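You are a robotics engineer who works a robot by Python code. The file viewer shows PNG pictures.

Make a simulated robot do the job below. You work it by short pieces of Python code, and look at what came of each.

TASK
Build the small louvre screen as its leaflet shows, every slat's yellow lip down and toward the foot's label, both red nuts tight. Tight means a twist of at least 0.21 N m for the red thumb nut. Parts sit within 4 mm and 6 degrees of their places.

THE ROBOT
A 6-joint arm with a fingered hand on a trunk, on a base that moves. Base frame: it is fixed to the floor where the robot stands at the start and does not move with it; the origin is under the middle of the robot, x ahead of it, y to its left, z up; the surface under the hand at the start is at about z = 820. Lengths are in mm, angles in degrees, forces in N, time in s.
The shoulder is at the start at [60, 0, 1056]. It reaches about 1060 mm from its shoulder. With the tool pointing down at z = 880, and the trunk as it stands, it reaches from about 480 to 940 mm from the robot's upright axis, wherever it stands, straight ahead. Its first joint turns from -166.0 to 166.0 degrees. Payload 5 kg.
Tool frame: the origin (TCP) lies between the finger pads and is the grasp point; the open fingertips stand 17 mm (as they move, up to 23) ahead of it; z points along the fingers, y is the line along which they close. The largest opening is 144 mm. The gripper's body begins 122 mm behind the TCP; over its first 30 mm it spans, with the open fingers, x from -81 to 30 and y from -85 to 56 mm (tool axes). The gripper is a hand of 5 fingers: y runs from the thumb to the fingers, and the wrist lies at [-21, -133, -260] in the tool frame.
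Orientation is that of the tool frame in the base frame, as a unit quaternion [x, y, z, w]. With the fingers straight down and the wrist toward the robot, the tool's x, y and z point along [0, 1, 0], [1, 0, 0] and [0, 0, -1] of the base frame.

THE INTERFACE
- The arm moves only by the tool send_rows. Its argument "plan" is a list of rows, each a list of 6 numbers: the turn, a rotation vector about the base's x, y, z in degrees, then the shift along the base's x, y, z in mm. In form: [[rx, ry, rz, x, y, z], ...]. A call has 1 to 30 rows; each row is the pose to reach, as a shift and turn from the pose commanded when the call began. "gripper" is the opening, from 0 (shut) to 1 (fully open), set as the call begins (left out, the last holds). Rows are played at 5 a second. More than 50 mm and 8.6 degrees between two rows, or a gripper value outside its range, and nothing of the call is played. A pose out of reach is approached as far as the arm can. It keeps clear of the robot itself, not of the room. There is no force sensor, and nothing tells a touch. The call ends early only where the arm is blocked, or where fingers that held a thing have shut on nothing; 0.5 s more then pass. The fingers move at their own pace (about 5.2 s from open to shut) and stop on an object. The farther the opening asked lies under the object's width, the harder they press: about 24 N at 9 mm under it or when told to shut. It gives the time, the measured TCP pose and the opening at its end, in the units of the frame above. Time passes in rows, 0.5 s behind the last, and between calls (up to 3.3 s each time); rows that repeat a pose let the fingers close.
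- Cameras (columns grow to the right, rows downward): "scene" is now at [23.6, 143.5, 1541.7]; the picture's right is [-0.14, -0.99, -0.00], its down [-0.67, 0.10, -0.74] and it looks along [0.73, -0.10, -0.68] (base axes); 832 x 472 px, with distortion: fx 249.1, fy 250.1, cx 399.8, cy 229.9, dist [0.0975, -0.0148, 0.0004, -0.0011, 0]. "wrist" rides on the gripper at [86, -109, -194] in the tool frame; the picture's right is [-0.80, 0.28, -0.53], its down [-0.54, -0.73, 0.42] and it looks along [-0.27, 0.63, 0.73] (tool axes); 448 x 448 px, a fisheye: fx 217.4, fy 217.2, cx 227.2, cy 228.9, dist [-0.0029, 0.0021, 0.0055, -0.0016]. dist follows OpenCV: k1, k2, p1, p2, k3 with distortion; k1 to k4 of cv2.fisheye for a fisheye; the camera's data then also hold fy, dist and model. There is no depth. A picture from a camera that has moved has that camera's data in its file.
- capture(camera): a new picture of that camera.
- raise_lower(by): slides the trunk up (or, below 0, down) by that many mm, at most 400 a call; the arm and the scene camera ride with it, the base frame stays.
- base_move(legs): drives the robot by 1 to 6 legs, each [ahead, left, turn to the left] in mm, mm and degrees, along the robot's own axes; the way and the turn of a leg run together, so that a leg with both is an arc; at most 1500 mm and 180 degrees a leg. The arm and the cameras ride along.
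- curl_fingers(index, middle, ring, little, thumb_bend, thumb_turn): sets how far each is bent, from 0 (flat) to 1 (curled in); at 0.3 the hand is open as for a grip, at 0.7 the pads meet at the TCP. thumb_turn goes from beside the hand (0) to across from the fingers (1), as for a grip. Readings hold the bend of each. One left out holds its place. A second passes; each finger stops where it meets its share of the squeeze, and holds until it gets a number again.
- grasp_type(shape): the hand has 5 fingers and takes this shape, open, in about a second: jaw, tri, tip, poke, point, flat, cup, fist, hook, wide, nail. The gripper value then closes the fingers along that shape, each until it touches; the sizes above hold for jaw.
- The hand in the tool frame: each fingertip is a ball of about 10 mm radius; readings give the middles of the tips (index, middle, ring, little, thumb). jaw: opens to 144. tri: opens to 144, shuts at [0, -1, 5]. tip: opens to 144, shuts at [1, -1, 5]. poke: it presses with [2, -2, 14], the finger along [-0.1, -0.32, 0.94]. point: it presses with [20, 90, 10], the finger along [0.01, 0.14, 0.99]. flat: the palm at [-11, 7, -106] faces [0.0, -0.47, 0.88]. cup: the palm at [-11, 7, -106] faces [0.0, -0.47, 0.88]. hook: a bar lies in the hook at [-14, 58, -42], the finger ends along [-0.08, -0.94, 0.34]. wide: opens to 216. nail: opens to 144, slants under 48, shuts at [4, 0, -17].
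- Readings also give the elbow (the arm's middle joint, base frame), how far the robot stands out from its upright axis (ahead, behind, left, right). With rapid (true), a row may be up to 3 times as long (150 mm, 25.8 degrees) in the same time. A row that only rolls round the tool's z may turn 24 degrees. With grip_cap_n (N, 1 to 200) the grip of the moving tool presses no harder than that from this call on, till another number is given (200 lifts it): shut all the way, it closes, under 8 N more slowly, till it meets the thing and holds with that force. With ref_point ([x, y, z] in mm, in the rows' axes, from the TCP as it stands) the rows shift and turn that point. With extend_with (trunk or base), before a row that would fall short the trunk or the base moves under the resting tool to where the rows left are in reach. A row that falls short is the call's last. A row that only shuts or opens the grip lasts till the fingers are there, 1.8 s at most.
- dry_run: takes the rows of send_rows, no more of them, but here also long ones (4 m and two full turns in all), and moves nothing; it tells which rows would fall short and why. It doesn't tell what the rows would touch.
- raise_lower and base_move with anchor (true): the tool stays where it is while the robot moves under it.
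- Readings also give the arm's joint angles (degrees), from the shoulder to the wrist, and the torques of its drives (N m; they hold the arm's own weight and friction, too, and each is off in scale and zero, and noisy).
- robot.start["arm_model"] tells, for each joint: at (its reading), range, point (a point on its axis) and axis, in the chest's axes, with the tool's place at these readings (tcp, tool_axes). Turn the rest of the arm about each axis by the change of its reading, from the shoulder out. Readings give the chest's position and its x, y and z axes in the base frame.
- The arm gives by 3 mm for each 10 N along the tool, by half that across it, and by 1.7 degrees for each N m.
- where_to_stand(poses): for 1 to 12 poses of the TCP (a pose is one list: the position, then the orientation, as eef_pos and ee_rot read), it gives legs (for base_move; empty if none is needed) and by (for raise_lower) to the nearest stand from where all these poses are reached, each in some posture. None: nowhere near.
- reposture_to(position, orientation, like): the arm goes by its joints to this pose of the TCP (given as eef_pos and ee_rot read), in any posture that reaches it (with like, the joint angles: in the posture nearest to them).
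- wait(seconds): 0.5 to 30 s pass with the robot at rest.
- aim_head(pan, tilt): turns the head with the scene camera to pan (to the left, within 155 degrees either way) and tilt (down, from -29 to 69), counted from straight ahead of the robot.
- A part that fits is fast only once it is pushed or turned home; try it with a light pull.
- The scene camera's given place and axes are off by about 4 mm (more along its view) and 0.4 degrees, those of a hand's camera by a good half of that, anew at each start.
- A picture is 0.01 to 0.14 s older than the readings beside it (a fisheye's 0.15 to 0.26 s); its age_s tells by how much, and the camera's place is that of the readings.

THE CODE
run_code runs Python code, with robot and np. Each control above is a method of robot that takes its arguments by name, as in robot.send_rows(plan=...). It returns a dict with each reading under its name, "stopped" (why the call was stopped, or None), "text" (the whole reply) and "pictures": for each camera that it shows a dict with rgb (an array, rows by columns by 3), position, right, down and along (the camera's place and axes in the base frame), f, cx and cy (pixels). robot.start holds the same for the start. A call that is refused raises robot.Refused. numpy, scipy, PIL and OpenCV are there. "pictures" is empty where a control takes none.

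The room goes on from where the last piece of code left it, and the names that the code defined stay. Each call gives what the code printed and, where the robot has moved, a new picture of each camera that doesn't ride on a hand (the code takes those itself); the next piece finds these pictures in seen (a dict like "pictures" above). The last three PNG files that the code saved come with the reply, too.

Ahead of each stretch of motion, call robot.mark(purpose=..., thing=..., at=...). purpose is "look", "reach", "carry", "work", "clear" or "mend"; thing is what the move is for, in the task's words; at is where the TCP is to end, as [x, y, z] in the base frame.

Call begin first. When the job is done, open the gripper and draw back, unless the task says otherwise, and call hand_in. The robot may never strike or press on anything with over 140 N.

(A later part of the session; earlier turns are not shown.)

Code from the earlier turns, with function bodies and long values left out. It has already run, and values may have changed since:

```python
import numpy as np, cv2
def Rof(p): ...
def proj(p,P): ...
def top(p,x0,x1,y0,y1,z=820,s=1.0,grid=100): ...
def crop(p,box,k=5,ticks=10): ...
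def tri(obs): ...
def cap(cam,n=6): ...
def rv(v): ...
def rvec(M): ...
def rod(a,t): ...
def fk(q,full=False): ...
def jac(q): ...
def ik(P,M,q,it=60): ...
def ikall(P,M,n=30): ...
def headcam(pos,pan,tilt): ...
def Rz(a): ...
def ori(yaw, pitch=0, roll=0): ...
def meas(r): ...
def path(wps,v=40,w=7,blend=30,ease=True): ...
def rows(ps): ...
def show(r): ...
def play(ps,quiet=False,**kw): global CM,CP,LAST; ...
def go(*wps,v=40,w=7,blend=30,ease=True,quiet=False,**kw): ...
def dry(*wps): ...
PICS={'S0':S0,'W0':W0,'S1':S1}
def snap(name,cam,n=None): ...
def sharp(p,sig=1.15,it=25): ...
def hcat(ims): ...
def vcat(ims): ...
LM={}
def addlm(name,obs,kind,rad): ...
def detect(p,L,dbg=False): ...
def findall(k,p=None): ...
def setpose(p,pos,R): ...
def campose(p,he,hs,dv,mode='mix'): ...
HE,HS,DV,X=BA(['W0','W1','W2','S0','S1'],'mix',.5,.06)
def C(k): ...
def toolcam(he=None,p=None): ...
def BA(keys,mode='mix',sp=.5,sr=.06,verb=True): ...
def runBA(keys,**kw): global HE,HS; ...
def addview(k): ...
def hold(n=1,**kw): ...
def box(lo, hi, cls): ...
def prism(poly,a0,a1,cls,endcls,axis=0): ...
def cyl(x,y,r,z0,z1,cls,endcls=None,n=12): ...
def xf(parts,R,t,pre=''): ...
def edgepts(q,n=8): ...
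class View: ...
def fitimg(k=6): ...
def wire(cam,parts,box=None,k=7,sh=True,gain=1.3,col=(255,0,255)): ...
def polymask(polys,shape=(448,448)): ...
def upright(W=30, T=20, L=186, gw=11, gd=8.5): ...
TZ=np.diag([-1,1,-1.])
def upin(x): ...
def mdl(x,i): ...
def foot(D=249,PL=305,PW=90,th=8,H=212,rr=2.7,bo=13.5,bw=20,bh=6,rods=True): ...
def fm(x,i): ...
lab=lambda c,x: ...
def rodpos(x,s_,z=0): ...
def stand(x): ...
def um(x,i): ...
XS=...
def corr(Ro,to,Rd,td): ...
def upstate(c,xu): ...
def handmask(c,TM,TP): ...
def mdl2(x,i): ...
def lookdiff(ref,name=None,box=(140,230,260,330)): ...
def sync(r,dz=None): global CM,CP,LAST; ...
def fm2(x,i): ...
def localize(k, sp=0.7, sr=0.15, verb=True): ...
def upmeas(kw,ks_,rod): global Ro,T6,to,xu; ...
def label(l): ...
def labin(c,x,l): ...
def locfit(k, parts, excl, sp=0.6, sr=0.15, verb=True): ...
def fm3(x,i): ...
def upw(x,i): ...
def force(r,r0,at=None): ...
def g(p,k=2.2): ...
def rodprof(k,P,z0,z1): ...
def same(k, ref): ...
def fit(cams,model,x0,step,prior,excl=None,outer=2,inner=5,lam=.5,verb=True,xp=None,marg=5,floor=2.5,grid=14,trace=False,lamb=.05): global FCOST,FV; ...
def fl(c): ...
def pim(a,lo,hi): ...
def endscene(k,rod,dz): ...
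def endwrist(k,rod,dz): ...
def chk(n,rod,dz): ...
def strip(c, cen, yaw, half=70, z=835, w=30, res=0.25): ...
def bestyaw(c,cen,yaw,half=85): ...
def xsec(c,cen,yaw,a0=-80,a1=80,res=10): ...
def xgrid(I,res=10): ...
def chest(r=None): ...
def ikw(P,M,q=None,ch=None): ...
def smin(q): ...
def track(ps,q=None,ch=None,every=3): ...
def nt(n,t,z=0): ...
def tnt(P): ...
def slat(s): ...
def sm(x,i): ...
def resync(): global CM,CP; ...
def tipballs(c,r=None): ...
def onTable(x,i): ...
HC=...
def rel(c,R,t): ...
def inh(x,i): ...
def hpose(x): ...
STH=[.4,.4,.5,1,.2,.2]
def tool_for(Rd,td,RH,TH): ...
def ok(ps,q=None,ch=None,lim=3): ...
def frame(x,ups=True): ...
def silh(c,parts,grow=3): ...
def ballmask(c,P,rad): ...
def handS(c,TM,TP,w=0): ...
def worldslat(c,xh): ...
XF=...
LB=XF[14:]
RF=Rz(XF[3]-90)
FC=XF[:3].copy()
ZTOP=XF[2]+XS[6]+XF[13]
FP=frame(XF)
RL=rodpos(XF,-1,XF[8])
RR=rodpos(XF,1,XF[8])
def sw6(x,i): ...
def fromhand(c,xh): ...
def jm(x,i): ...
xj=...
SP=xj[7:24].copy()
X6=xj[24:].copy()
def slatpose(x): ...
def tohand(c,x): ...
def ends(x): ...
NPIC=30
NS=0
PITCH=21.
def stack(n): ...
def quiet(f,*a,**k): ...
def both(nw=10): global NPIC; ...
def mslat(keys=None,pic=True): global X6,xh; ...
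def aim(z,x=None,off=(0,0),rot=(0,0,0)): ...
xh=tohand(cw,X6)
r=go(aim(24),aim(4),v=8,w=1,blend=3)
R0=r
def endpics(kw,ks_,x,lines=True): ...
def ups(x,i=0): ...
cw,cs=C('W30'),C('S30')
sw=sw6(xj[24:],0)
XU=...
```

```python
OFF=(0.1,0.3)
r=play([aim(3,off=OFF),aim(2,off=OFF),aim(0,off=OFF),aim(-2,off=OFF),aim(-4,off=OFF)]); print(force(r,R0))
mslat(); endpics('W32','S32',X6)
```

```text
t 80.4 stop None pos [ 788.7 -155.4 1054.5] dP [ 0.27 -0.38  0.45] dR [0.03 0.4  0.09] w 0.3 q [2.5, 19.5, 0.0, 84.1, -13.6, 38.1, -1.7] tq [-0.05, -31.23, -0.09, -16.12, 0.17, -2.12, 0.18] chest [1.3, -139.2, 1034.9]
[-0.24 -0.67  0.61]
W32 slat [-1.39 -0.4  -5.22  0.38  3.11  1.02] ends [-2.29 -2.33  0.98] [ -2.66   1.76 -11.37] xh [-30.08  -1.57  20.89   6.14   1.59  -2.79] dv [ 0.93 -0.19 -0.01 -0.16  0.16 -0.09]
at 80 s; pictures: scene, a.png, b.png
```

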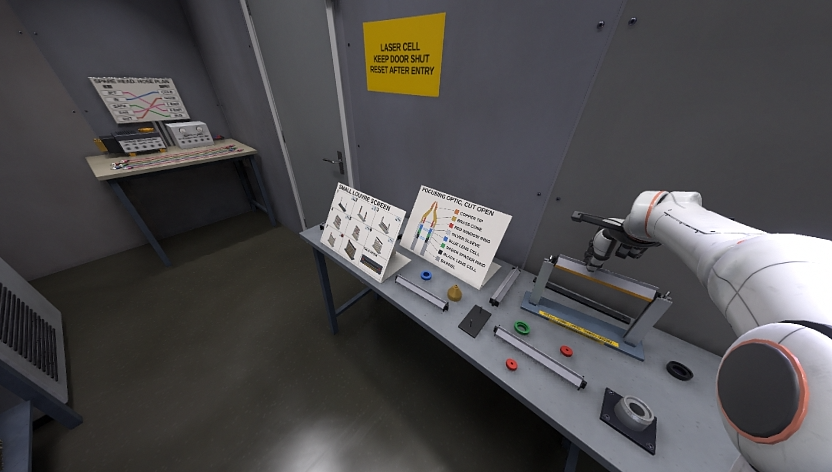

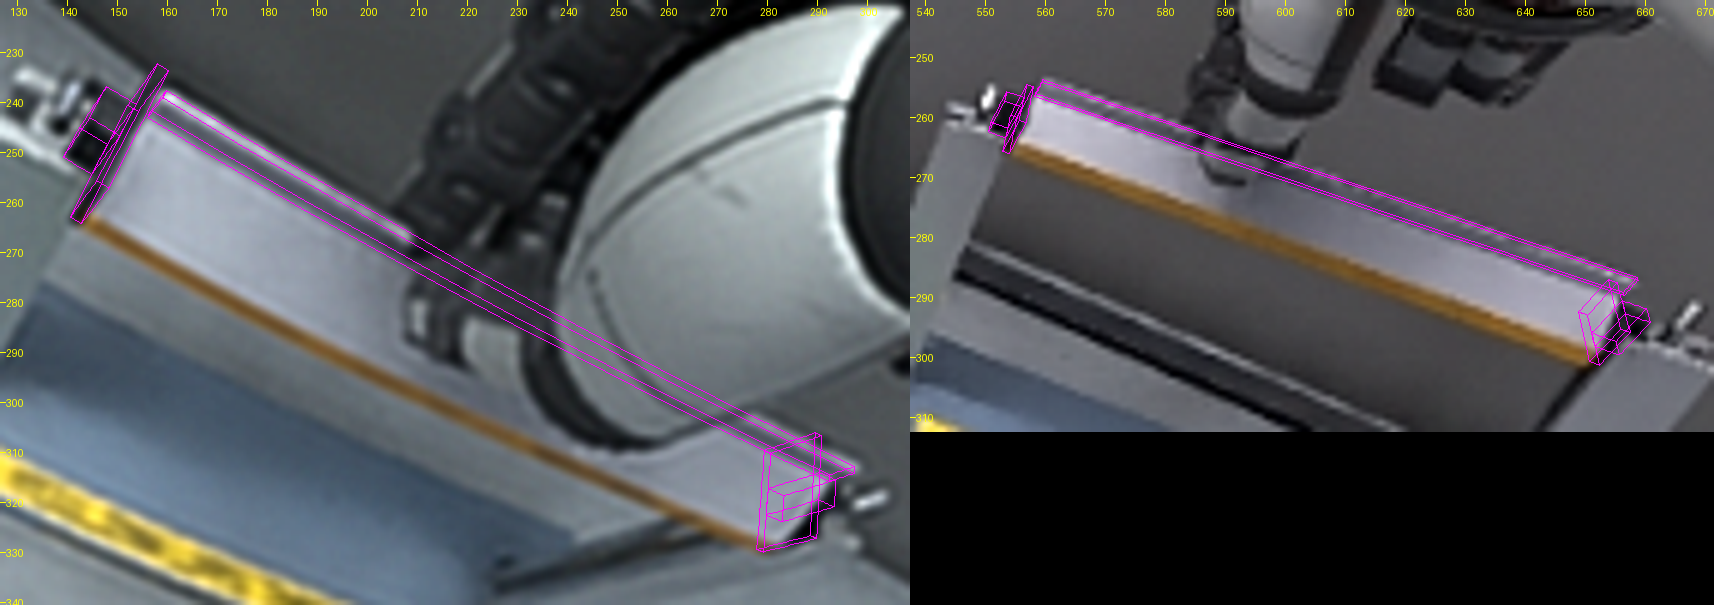

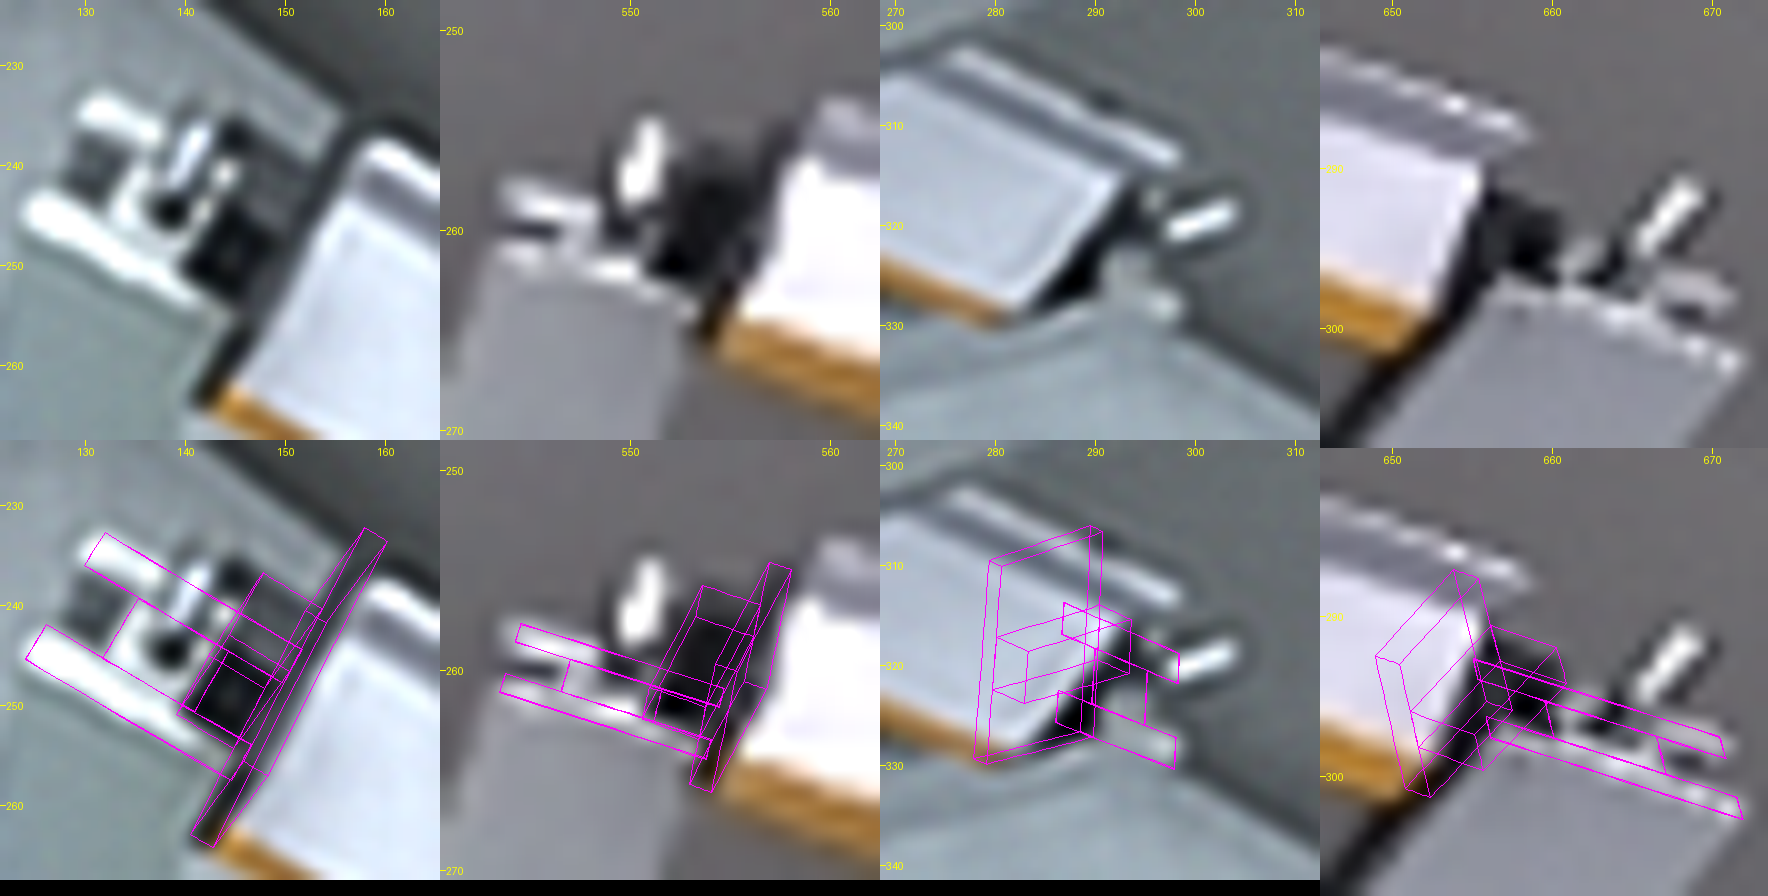

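```python
w=cap('wrist',6); print(w['age_s'],PICS['W32']['age_s'],np.abs(cv2.GaussianBlur(w['rgb'].astype(np.float32)-PICS['W32']['rgb'],(0,0),1)).max())
LAST=robot.wait(seconds=0.5); show(LAST)
mslat(); endpics('W33','S33',X6)
d=dict(w); d['rgb']=np.clip(128+3*(PICS['W33']['rgb'].astype(int)-PICS['W32']['rgb']),0,255).astype(np.uint8); crop(d,(60,180,330,380),5).save('a.png')
```

```text
0.154 0.154 2.317537
t 80.9 stop None pos [ 789.  -155.9 1054.6] dP [ 0.57 -0.88  0.55] dR [-0.4   0.02  0.06] w 0.3 q [2.4, 19.4, 0.0, 84.3, -14.1, 37.8, -1.3] tq [-0.2, -31.33, -0.31, -15.6, 0.07, -2.13, 0.22] chest [1.3, -139.2, 1034.9]
W33 slat [-1.55 -0.98 -4.99  0.72  3.58  1.13] ends [-2.56 -3.03  2.16] [ -3.05   1.55 -12.06] xh [-29.51  -1.97  19.55   5.82   2.05  -2.91] dv [ 0.4   0.02 -0.73  0.31  0.28 -0.16]
at 81 s; pictures: scene, b.png, a.png
```

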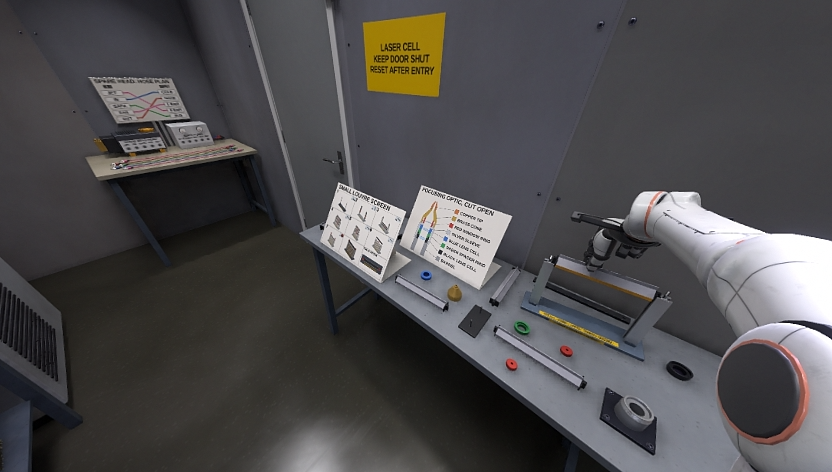

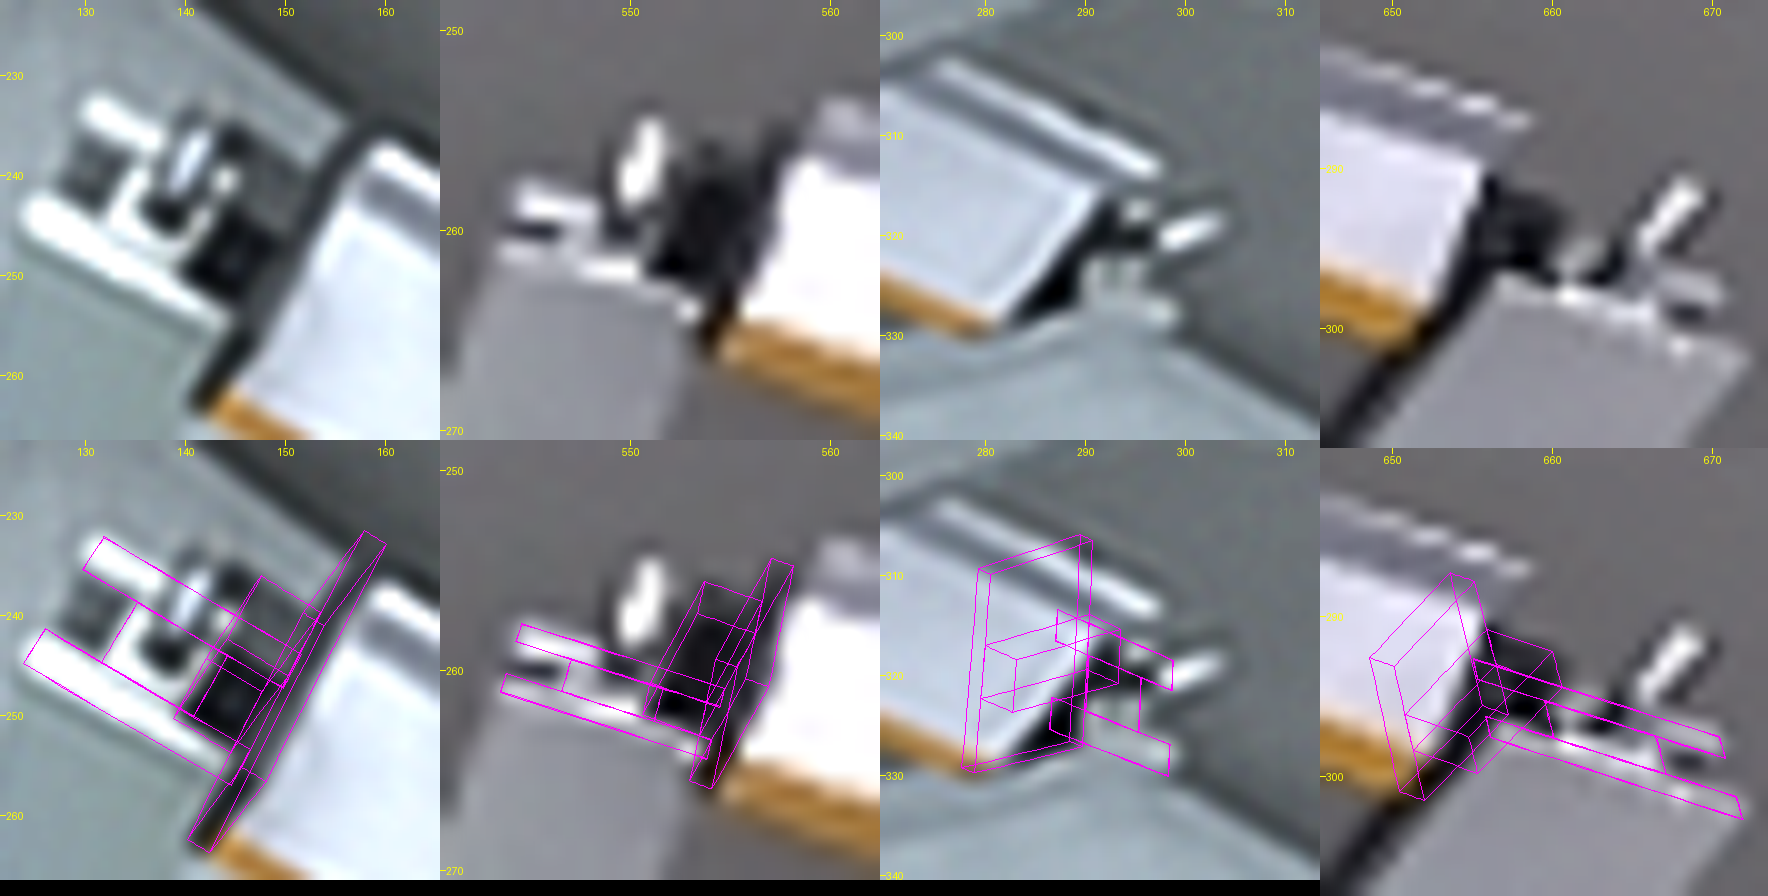

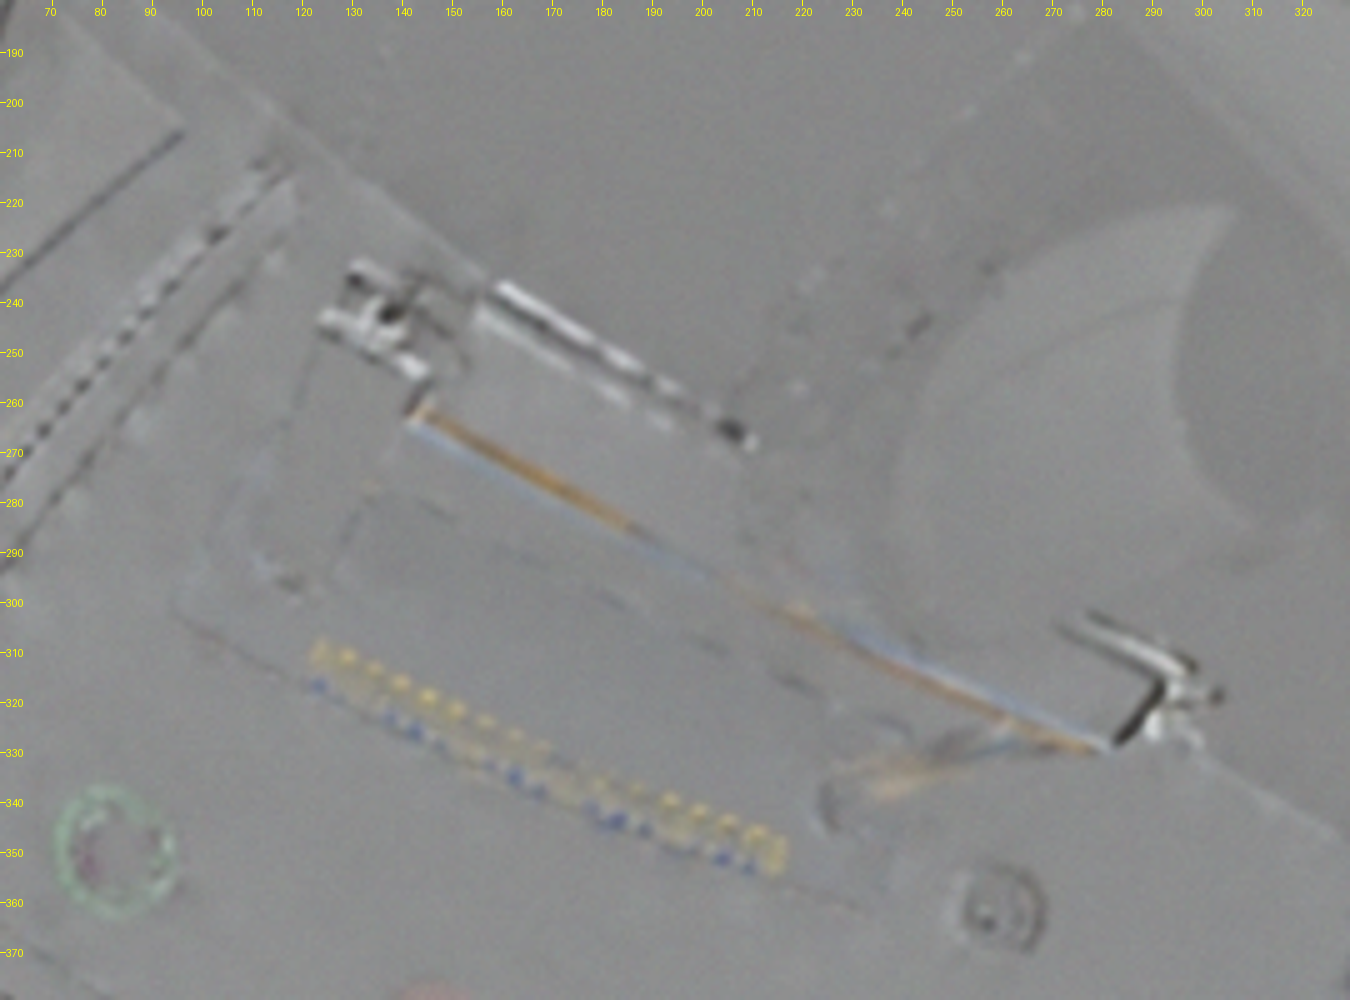

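```python
def aim2(L,R,roll=0):
    # L, R: wanted (x,y,z) offsets of the two tongues' lower ends
    L=np.array(L,float); R=np.array(R,float); m=(L+R)/2
    return aim(m[2],off=m[:2],rot=(roll,np.degrees((L[2]-R[2])/228),np.degrees((R[1]-L[1])/228)))
t1=aim2((-.7,-.3,3),(-.7,1.2,-6),roll=.5)
r=play([t1,t1,t1]); print(force(r,R0))
mslat(pic=False); endpics('W%d'%NPIC,'S%d'%NPIC,X6)
```

```text
t 81.7 stop None pos [ 790.8 -157.2 1056.6] dP [ 0.77 -0.85 -0.25] dR [-0.41  0.01 -0.08] w 0.3 q [1.7, 19.7, 0.0, 83.4, -18.1, 38.9, 1.6] tq [0.06, -31.36, 0.08, -16.42, -0.12, -2.07, 0.23] chest [1.3, -139.1, 1034.9]
[0.21 0.19 0.11]
W34 slat [-0.12 -0.1  -0.73  0.7   1.88  0.94] ends [-0.7  -1.75  3.01] [-0.85  2.03 -4.46] xh [-29.14  -1.85  19.08   6.11   2.01  -3.55] dv [-0.03  0.06 -0.44 -0.01 -0.02 -0.08]
at 82 s; pictures: scene, b.png
```

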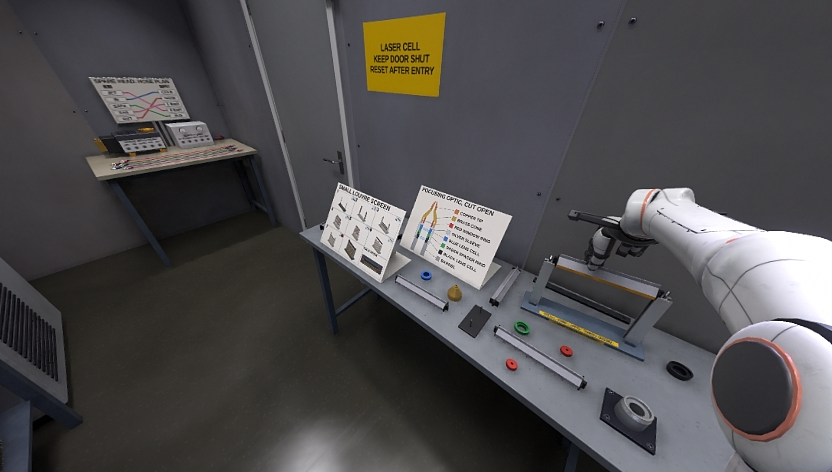

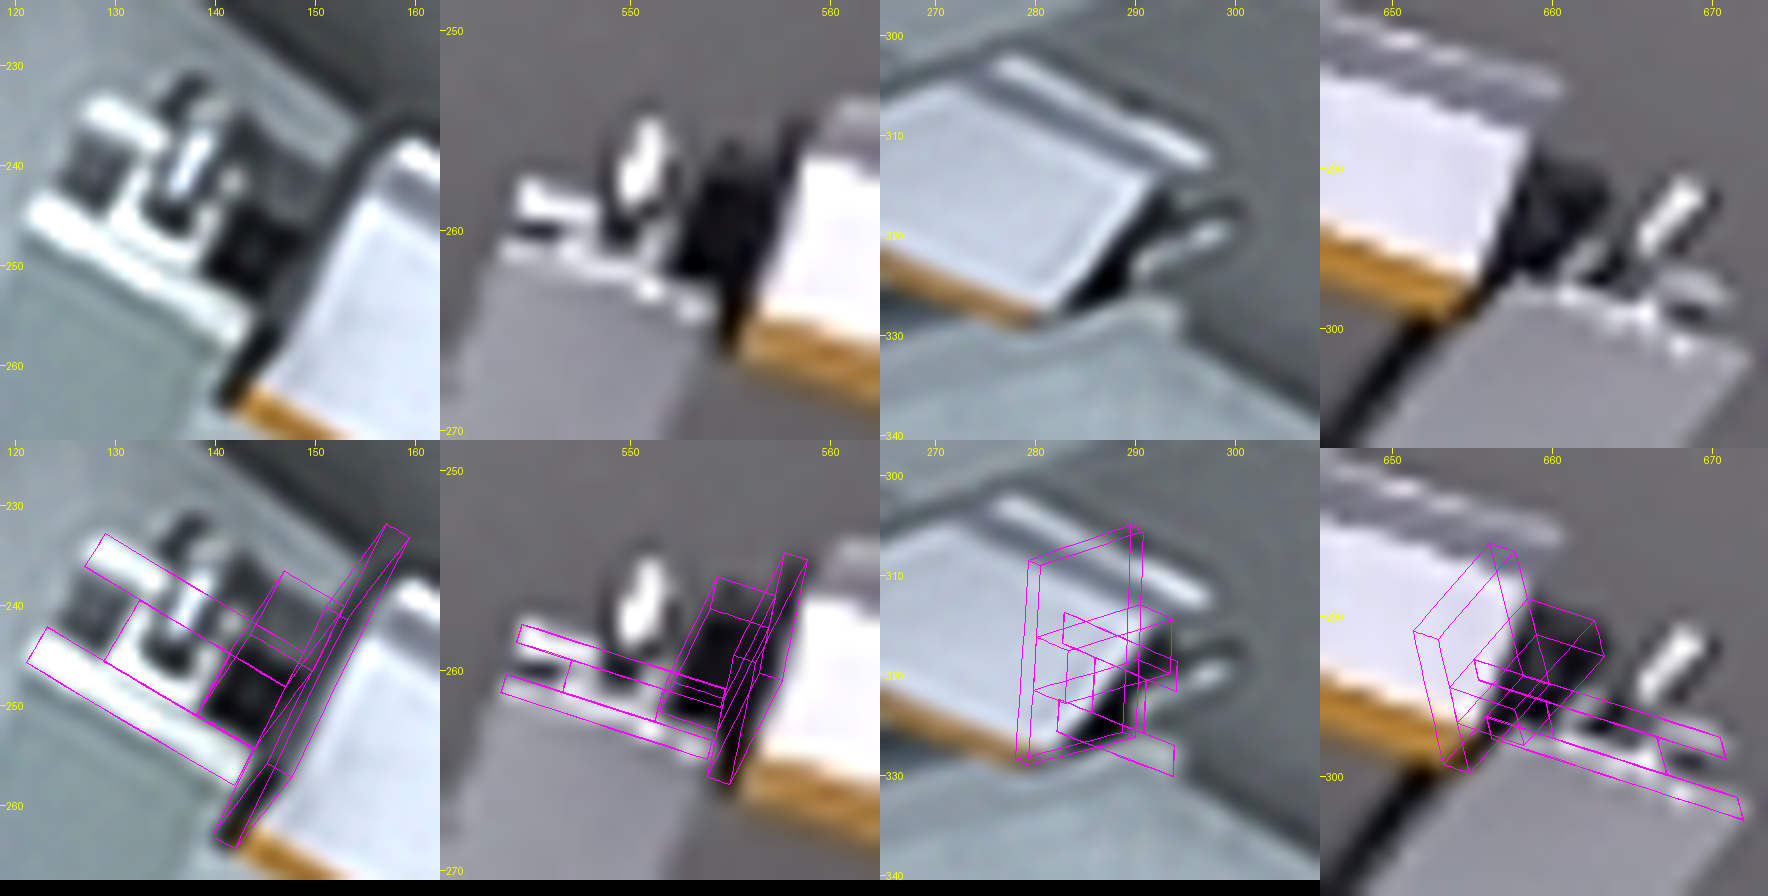

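```python
t1=aim2((-.4,-1.1,2.5),(-.5,2,-4.5),roll=.7); t2=aim2((-.3,-1.1,-1),(-.3,2,-6),roll=.7); t3=aim2((-.2,-1.1,-5),(-.2,2,-8),roll=.5)
r=play([t1,t2,t3,t3]); print(force(r,R0))
mslat(pic=False); endpics('W%d'%NPIC,'S%d'%NPIC,X6)
```

```text
t 82.6 stop None pos [ 790.4 -157.1 1052. ] dP [-0.17 -0.89  1.5 ] dR [-0.09  0.08  0.04] w 0.3 q [1.3, 20.2, 0.0, 83.5, -19.8, 38.8, 2.9] tq [-0.39, -30.25, 0.07, -16.08, -0.09, -1.87, 0.21] chest [1.3, -139.2, 1034.9]
[ 0.44 -0.06  0.99]
W35 slat [  0.14   2.25 -10.16  -1.07   5.52   1.13] ends [-1.23 -0.28  0.93] [ -2.33   3.99 -21.06] xh [-28.1   -1.26  23.35   7.57   6.09  -3.5 ] dv [ 0.89 -1.77 -0.1   0.26  0.02 -0.01]
at 83 s; pictures: scene, b.png
```

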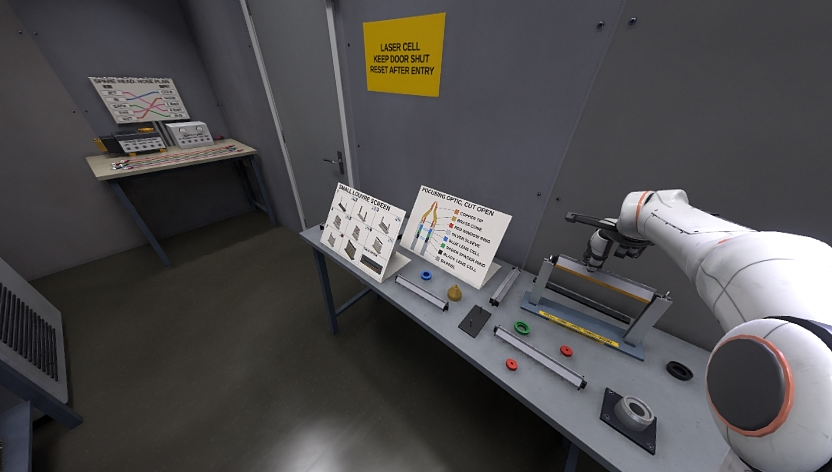

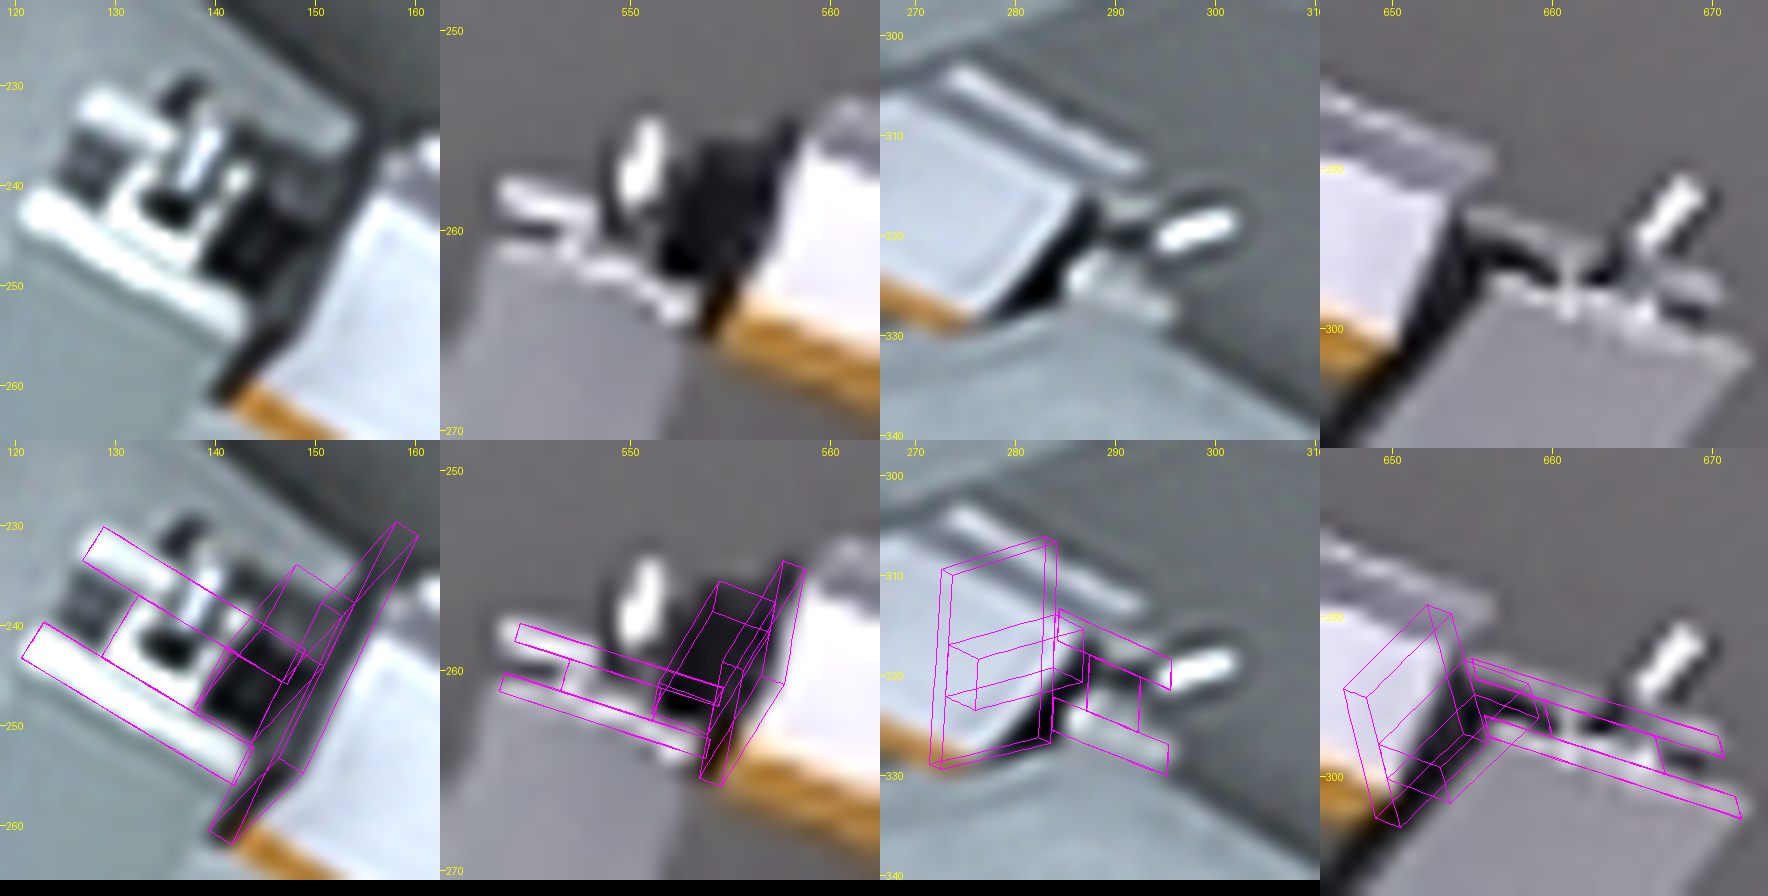

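```python
def from_ends(L,R,roll):
    L=np.array(L,float); R=np.array(R,float); m=(L+R)/2; rot=np.array([roll,np.degrees((L[2]-R[2])/228),np.degrees((R[1]-L[1])/228)])
    return np.r_[m+rv(rot)@[0,0,20]-[0,0,20],rot]
FB=FP[:-10]
def refit(n,starts,floor=4,locw=True):
    kw,ks_='W%d'%n,'S%d'%n; same(ks_,'S30'); cw,cs=C(kw),C(ks_); hs_=handS(cs,cw['TM'],cw['TP']); out=[]
    if locw:
        quiet(localize,kw); cw=C(kw); locfit(kw,FB,HC|silh(cw,sw6(starts[0],0)+FP[-10:]+stack(NS))|labin(cw,XF,LB),verb=False); cw=C(kw); print('dv',DV[kw])
    for x0 in starts:
        x,sd=fit([cw,cs],lambda x,i:sw6(x[:6],i)+ups(x[6:]),np.r_[x0,XU],[.4,.4,.4,1,.2,.2]+[.4,.4,1]*2,[5,5,5,8,3,3]+[1,1,1]*2,excl=[HC,hs_],verb=False,floor=floor,outer=2,inner=6)
        print(n,*ends(x[:6]),'roll',x[3].round(1),'ups',x[6:],'cost',round(FCOST)); out.append((FCOST,x))
    return min(out,key=lambda a:a[0])[1]
x35=refit(35,[X6,from_ends((-1,-1,1),(-1,.5,-17),0)])
fitimg(3).save('a.png')
x34=refit(34,[from_ends((-.7,-1.75,3),(-.7,2,-4.5),.7),from_ends((-.7,0,1),(-.7,0,-2.5),0)])
```

```text
dv [ 0.12 -0.49  1.16  0.12 -0.14 -0.06]
35 [-2.48 -1.07  1.25] [ -3.93   5.36 -23.58] roll -2.0 ups [-1.29  0.11  1.57  0.07  0.74 -1.53] cost 3810
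35 [-2.06 -0.39  0.67] [ -2.88   2.3  -18.5 ] roll -1.3 ups [-1.27  0.05  1.18 -0.04  0.88 -1.38] cost 4142
dv [-0.07  0.03 -0.19  0.02 -0.02 -0.06]
34 [-0.7  -1.58  2.78] [-0.84  2.11 -4.51] roll 0.5 ups [ 0.07  0.2   0.83  0.07 -0.09 -1.66] cost 3371
34 [-0.71 -1.56  2.73] [-0.85  2.05 -4.48] roll 0.5 ups [ 0.07  0.19  0.73  0.09 -0.09 -1.76] cost 3437
at 83 s; pictures: a.png
```

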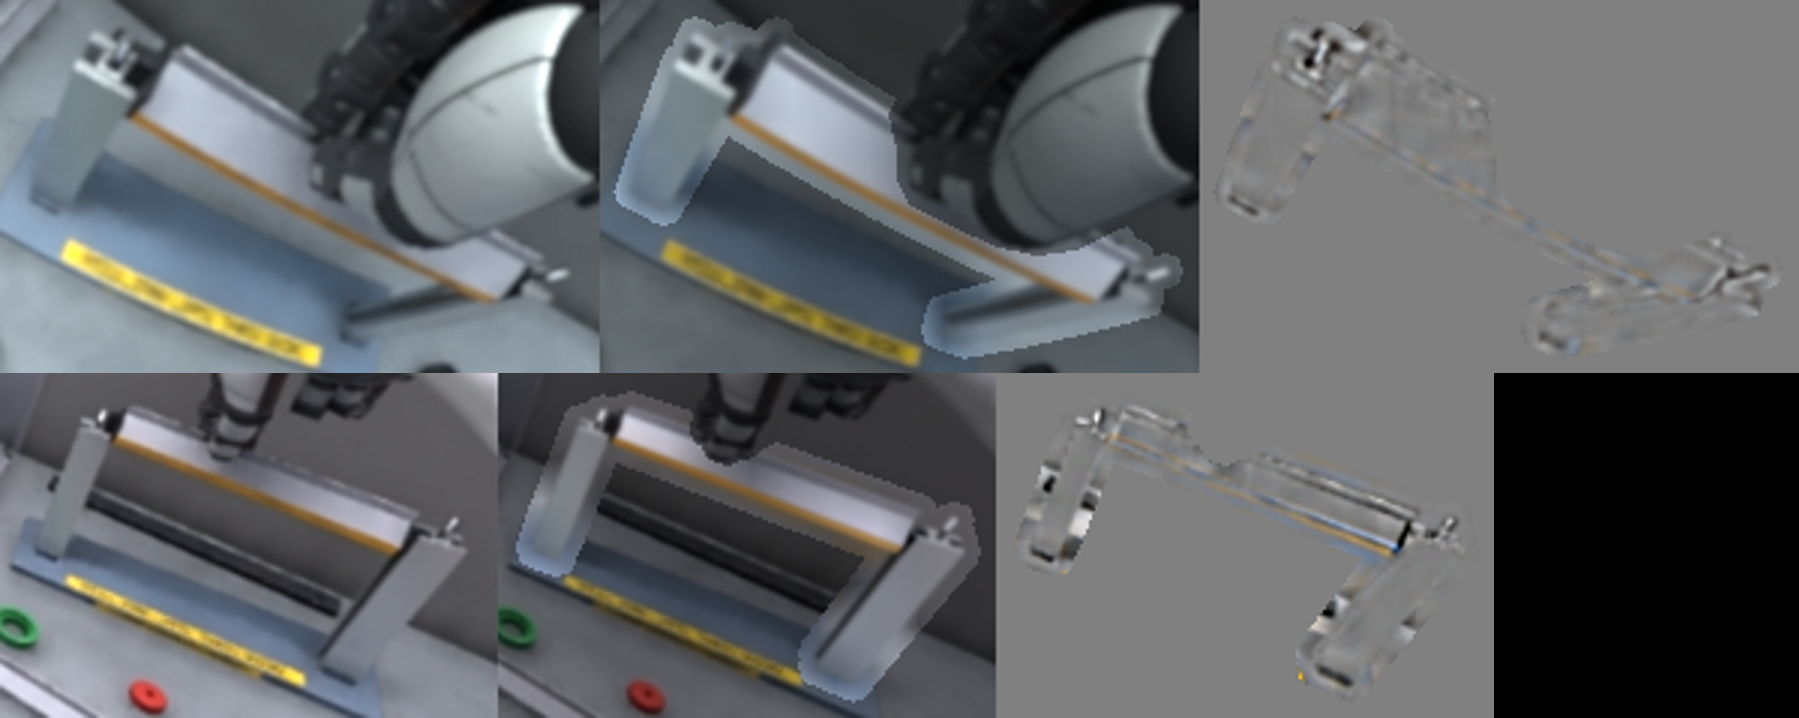

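```python
ff=lambda P:RF.T@(P-np.r_[FC[:2],ZTOP])
for n,a,b_,nm in((35,(292.2,312.7),(656.3,289.3),'fin'),(35,(276.3,327.8),(650.3,301.3),'lip'),(34,(297.7,312.3),(660.6,285.1),'fin'),(34,(282,327.5),(655.3,296.8),'lip'),(31,(301,312.8),(663.2,283),'fin'),(31,(284.5,328.3),(658.5,295),'lip'),(35,(143.7,259.5),(555.6,263),'lipL'),(34,(143.5,262),(556.3,264),'lipL'),(31,(144.7,263.5),(557,263.3),'lipL'),(35,(298,319.2),(667.3,292.8),'tipR'),(35,(138.3,237),(550.8,256.6),'tipL')):
    P,e=tri([(C('W%d'%n),a),(C('S%d'%n),b_)]); print(n,nm,ff(P),e)
print(PICS['S35']['age_s'],PICS['W35']['age_s'],SP)
k2=both(); print(PICS[k2[0]]['age_s'])
ims=[]
for a,b_,bx,k in((k2[0],'W35',(110,215,320,345),4),(k2[1],'S35',(535,235,685,315),6)):
    d=dict(PICS[a]); d['rgb']=np.clip(128+3*(PICS[a]['rgb'].astype(int)-PICS[b_]['rgb']),0,255).astype(np.uint8); ims.append(crop(d,bx,k))
hcat(ims).save('a.png')
```

```text
35 fin [107.12   4.21  17.1 ] [array([-1.29,  0.52]), array([ 0.87, -0.45])]
35 lip [106.1  -13.33 -12.63] [array([-1.21,  0.35]), array([ 0.88, -0.33])]
34 fin [106.87   1.31  33.05] [array([-0.2 ,  0.08]), array([ 0.13, -0.07])]
34 lip [106.33 -15.46   4.81] [array([ 0.23, -0.07]), array([-0.17,  0.06])]
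31 fin [108.75   2.13  41.03] [array([-0.43,  0.16]), array([ 0.29, -0.15])]
31 lip [108.85 -14.99  12.25] [array([ 0.55, -0.14]), array([-0.41,  0.14])]
35 lipL [-109.35  -20.44   13.81] [array([-0.02, -0.01]), array([0.01, 0.  ])]
34 lipL [-107.28  -18.95   10.16] [array([0.45, 0.28]), array([-0.22, -0.08])]
31 lipL [-105.9   -16.65   11.92] [array([0.25, 0.16]), array([-0.13, -0.04])]
35 tipR [124.24  -0.26  17.39] [array([ 0.15, -0.06]), array([-0.11,  0.06])]
35 tipL [-125.66   -3.79   19.82] [array([0.07, 0.06]), array([-0.03, -0.01])]
0.034 0.164 [107.29   2.95  16.92  20.96   4.52   7.62   0.    20.98   1.08  27.35  36.65  15.28  13.24  18.06   8.72   4.     8.73]
0.164
at 83 s; pictures: a.png
```

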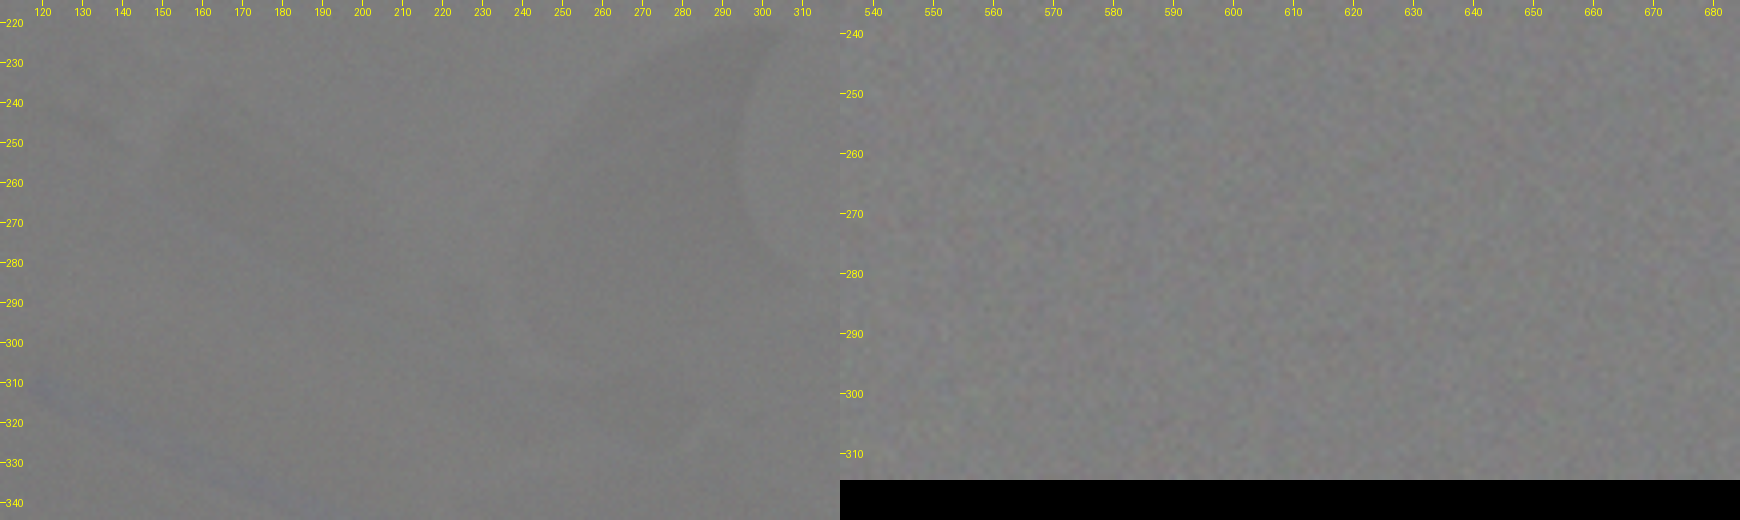

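```python
LAST=robot.wait(seconds=0.5); show(LAST); print(LAST['fingertips'],force(LAST,R0))
k2=both()
ims=[]
for a,b_,bx,k in((k2[0],'W35',(110,215,320,345),4),(k2[1],'S35',(535,235,685,315),6)):
    d=dict(PICS[a]); d['rgb']=np.clip(128+3*(PICS[a]['rgb'].astype(int)-PICS[b_]['rgb']),0,255).astype(np.uint8); ims.append(vcat([crop(d,bx,k),crop(g(PICS[a],1.5),bx,k)]))
hcat(ims).save('a.png')
x37=refit(NPIC,[x35[:6],from_ends((-1,-1,1),(-1,.5,-19),0)]); endpics(*k2,x37[:6])
```

```text
t 83.1 stop None pos [ 790.3 -157.  1052. ] dP [-0.27 -0.79  1.5 ] dR [-0.09  0.08  0.04] w 0.3 q [1.3, 20.2, 0.0, 83.5, -19.7, 38.8, 2.9] tq [0.17, -30.41, 0.27, -15.44, -0.04, -2.0, 0.11] chest [1.2, -139.2, 1034.9]
[[14.3, 6.0, 6.0], [-12.0, 8.4, 5.5], [-35.3, -5.7, -93.3], [-53.6, -6.4, -101.4], [0.8, -10.1, 4.5]] [-0.04  0.23  1.74]
dv [-0.03 -0.13  0.26 -0.06 -0.11 -0.02]
37 [-3.14 -1.12  2.01] [ -4.36   2.07 -21.25] roll -1.6 ups [-0.84 -0.06  0.08  0.08  0.76 -1.5 ] cost 3400
37 [-3.16 -1.28  2.17] [ -4.39   2.05 -21.27] roll -1.6 ups [-0.84 -0.05  0.13  0.1   0.74 -1.55] cost 3399
at 83 s; pictures: scene, a.png, b.png
```

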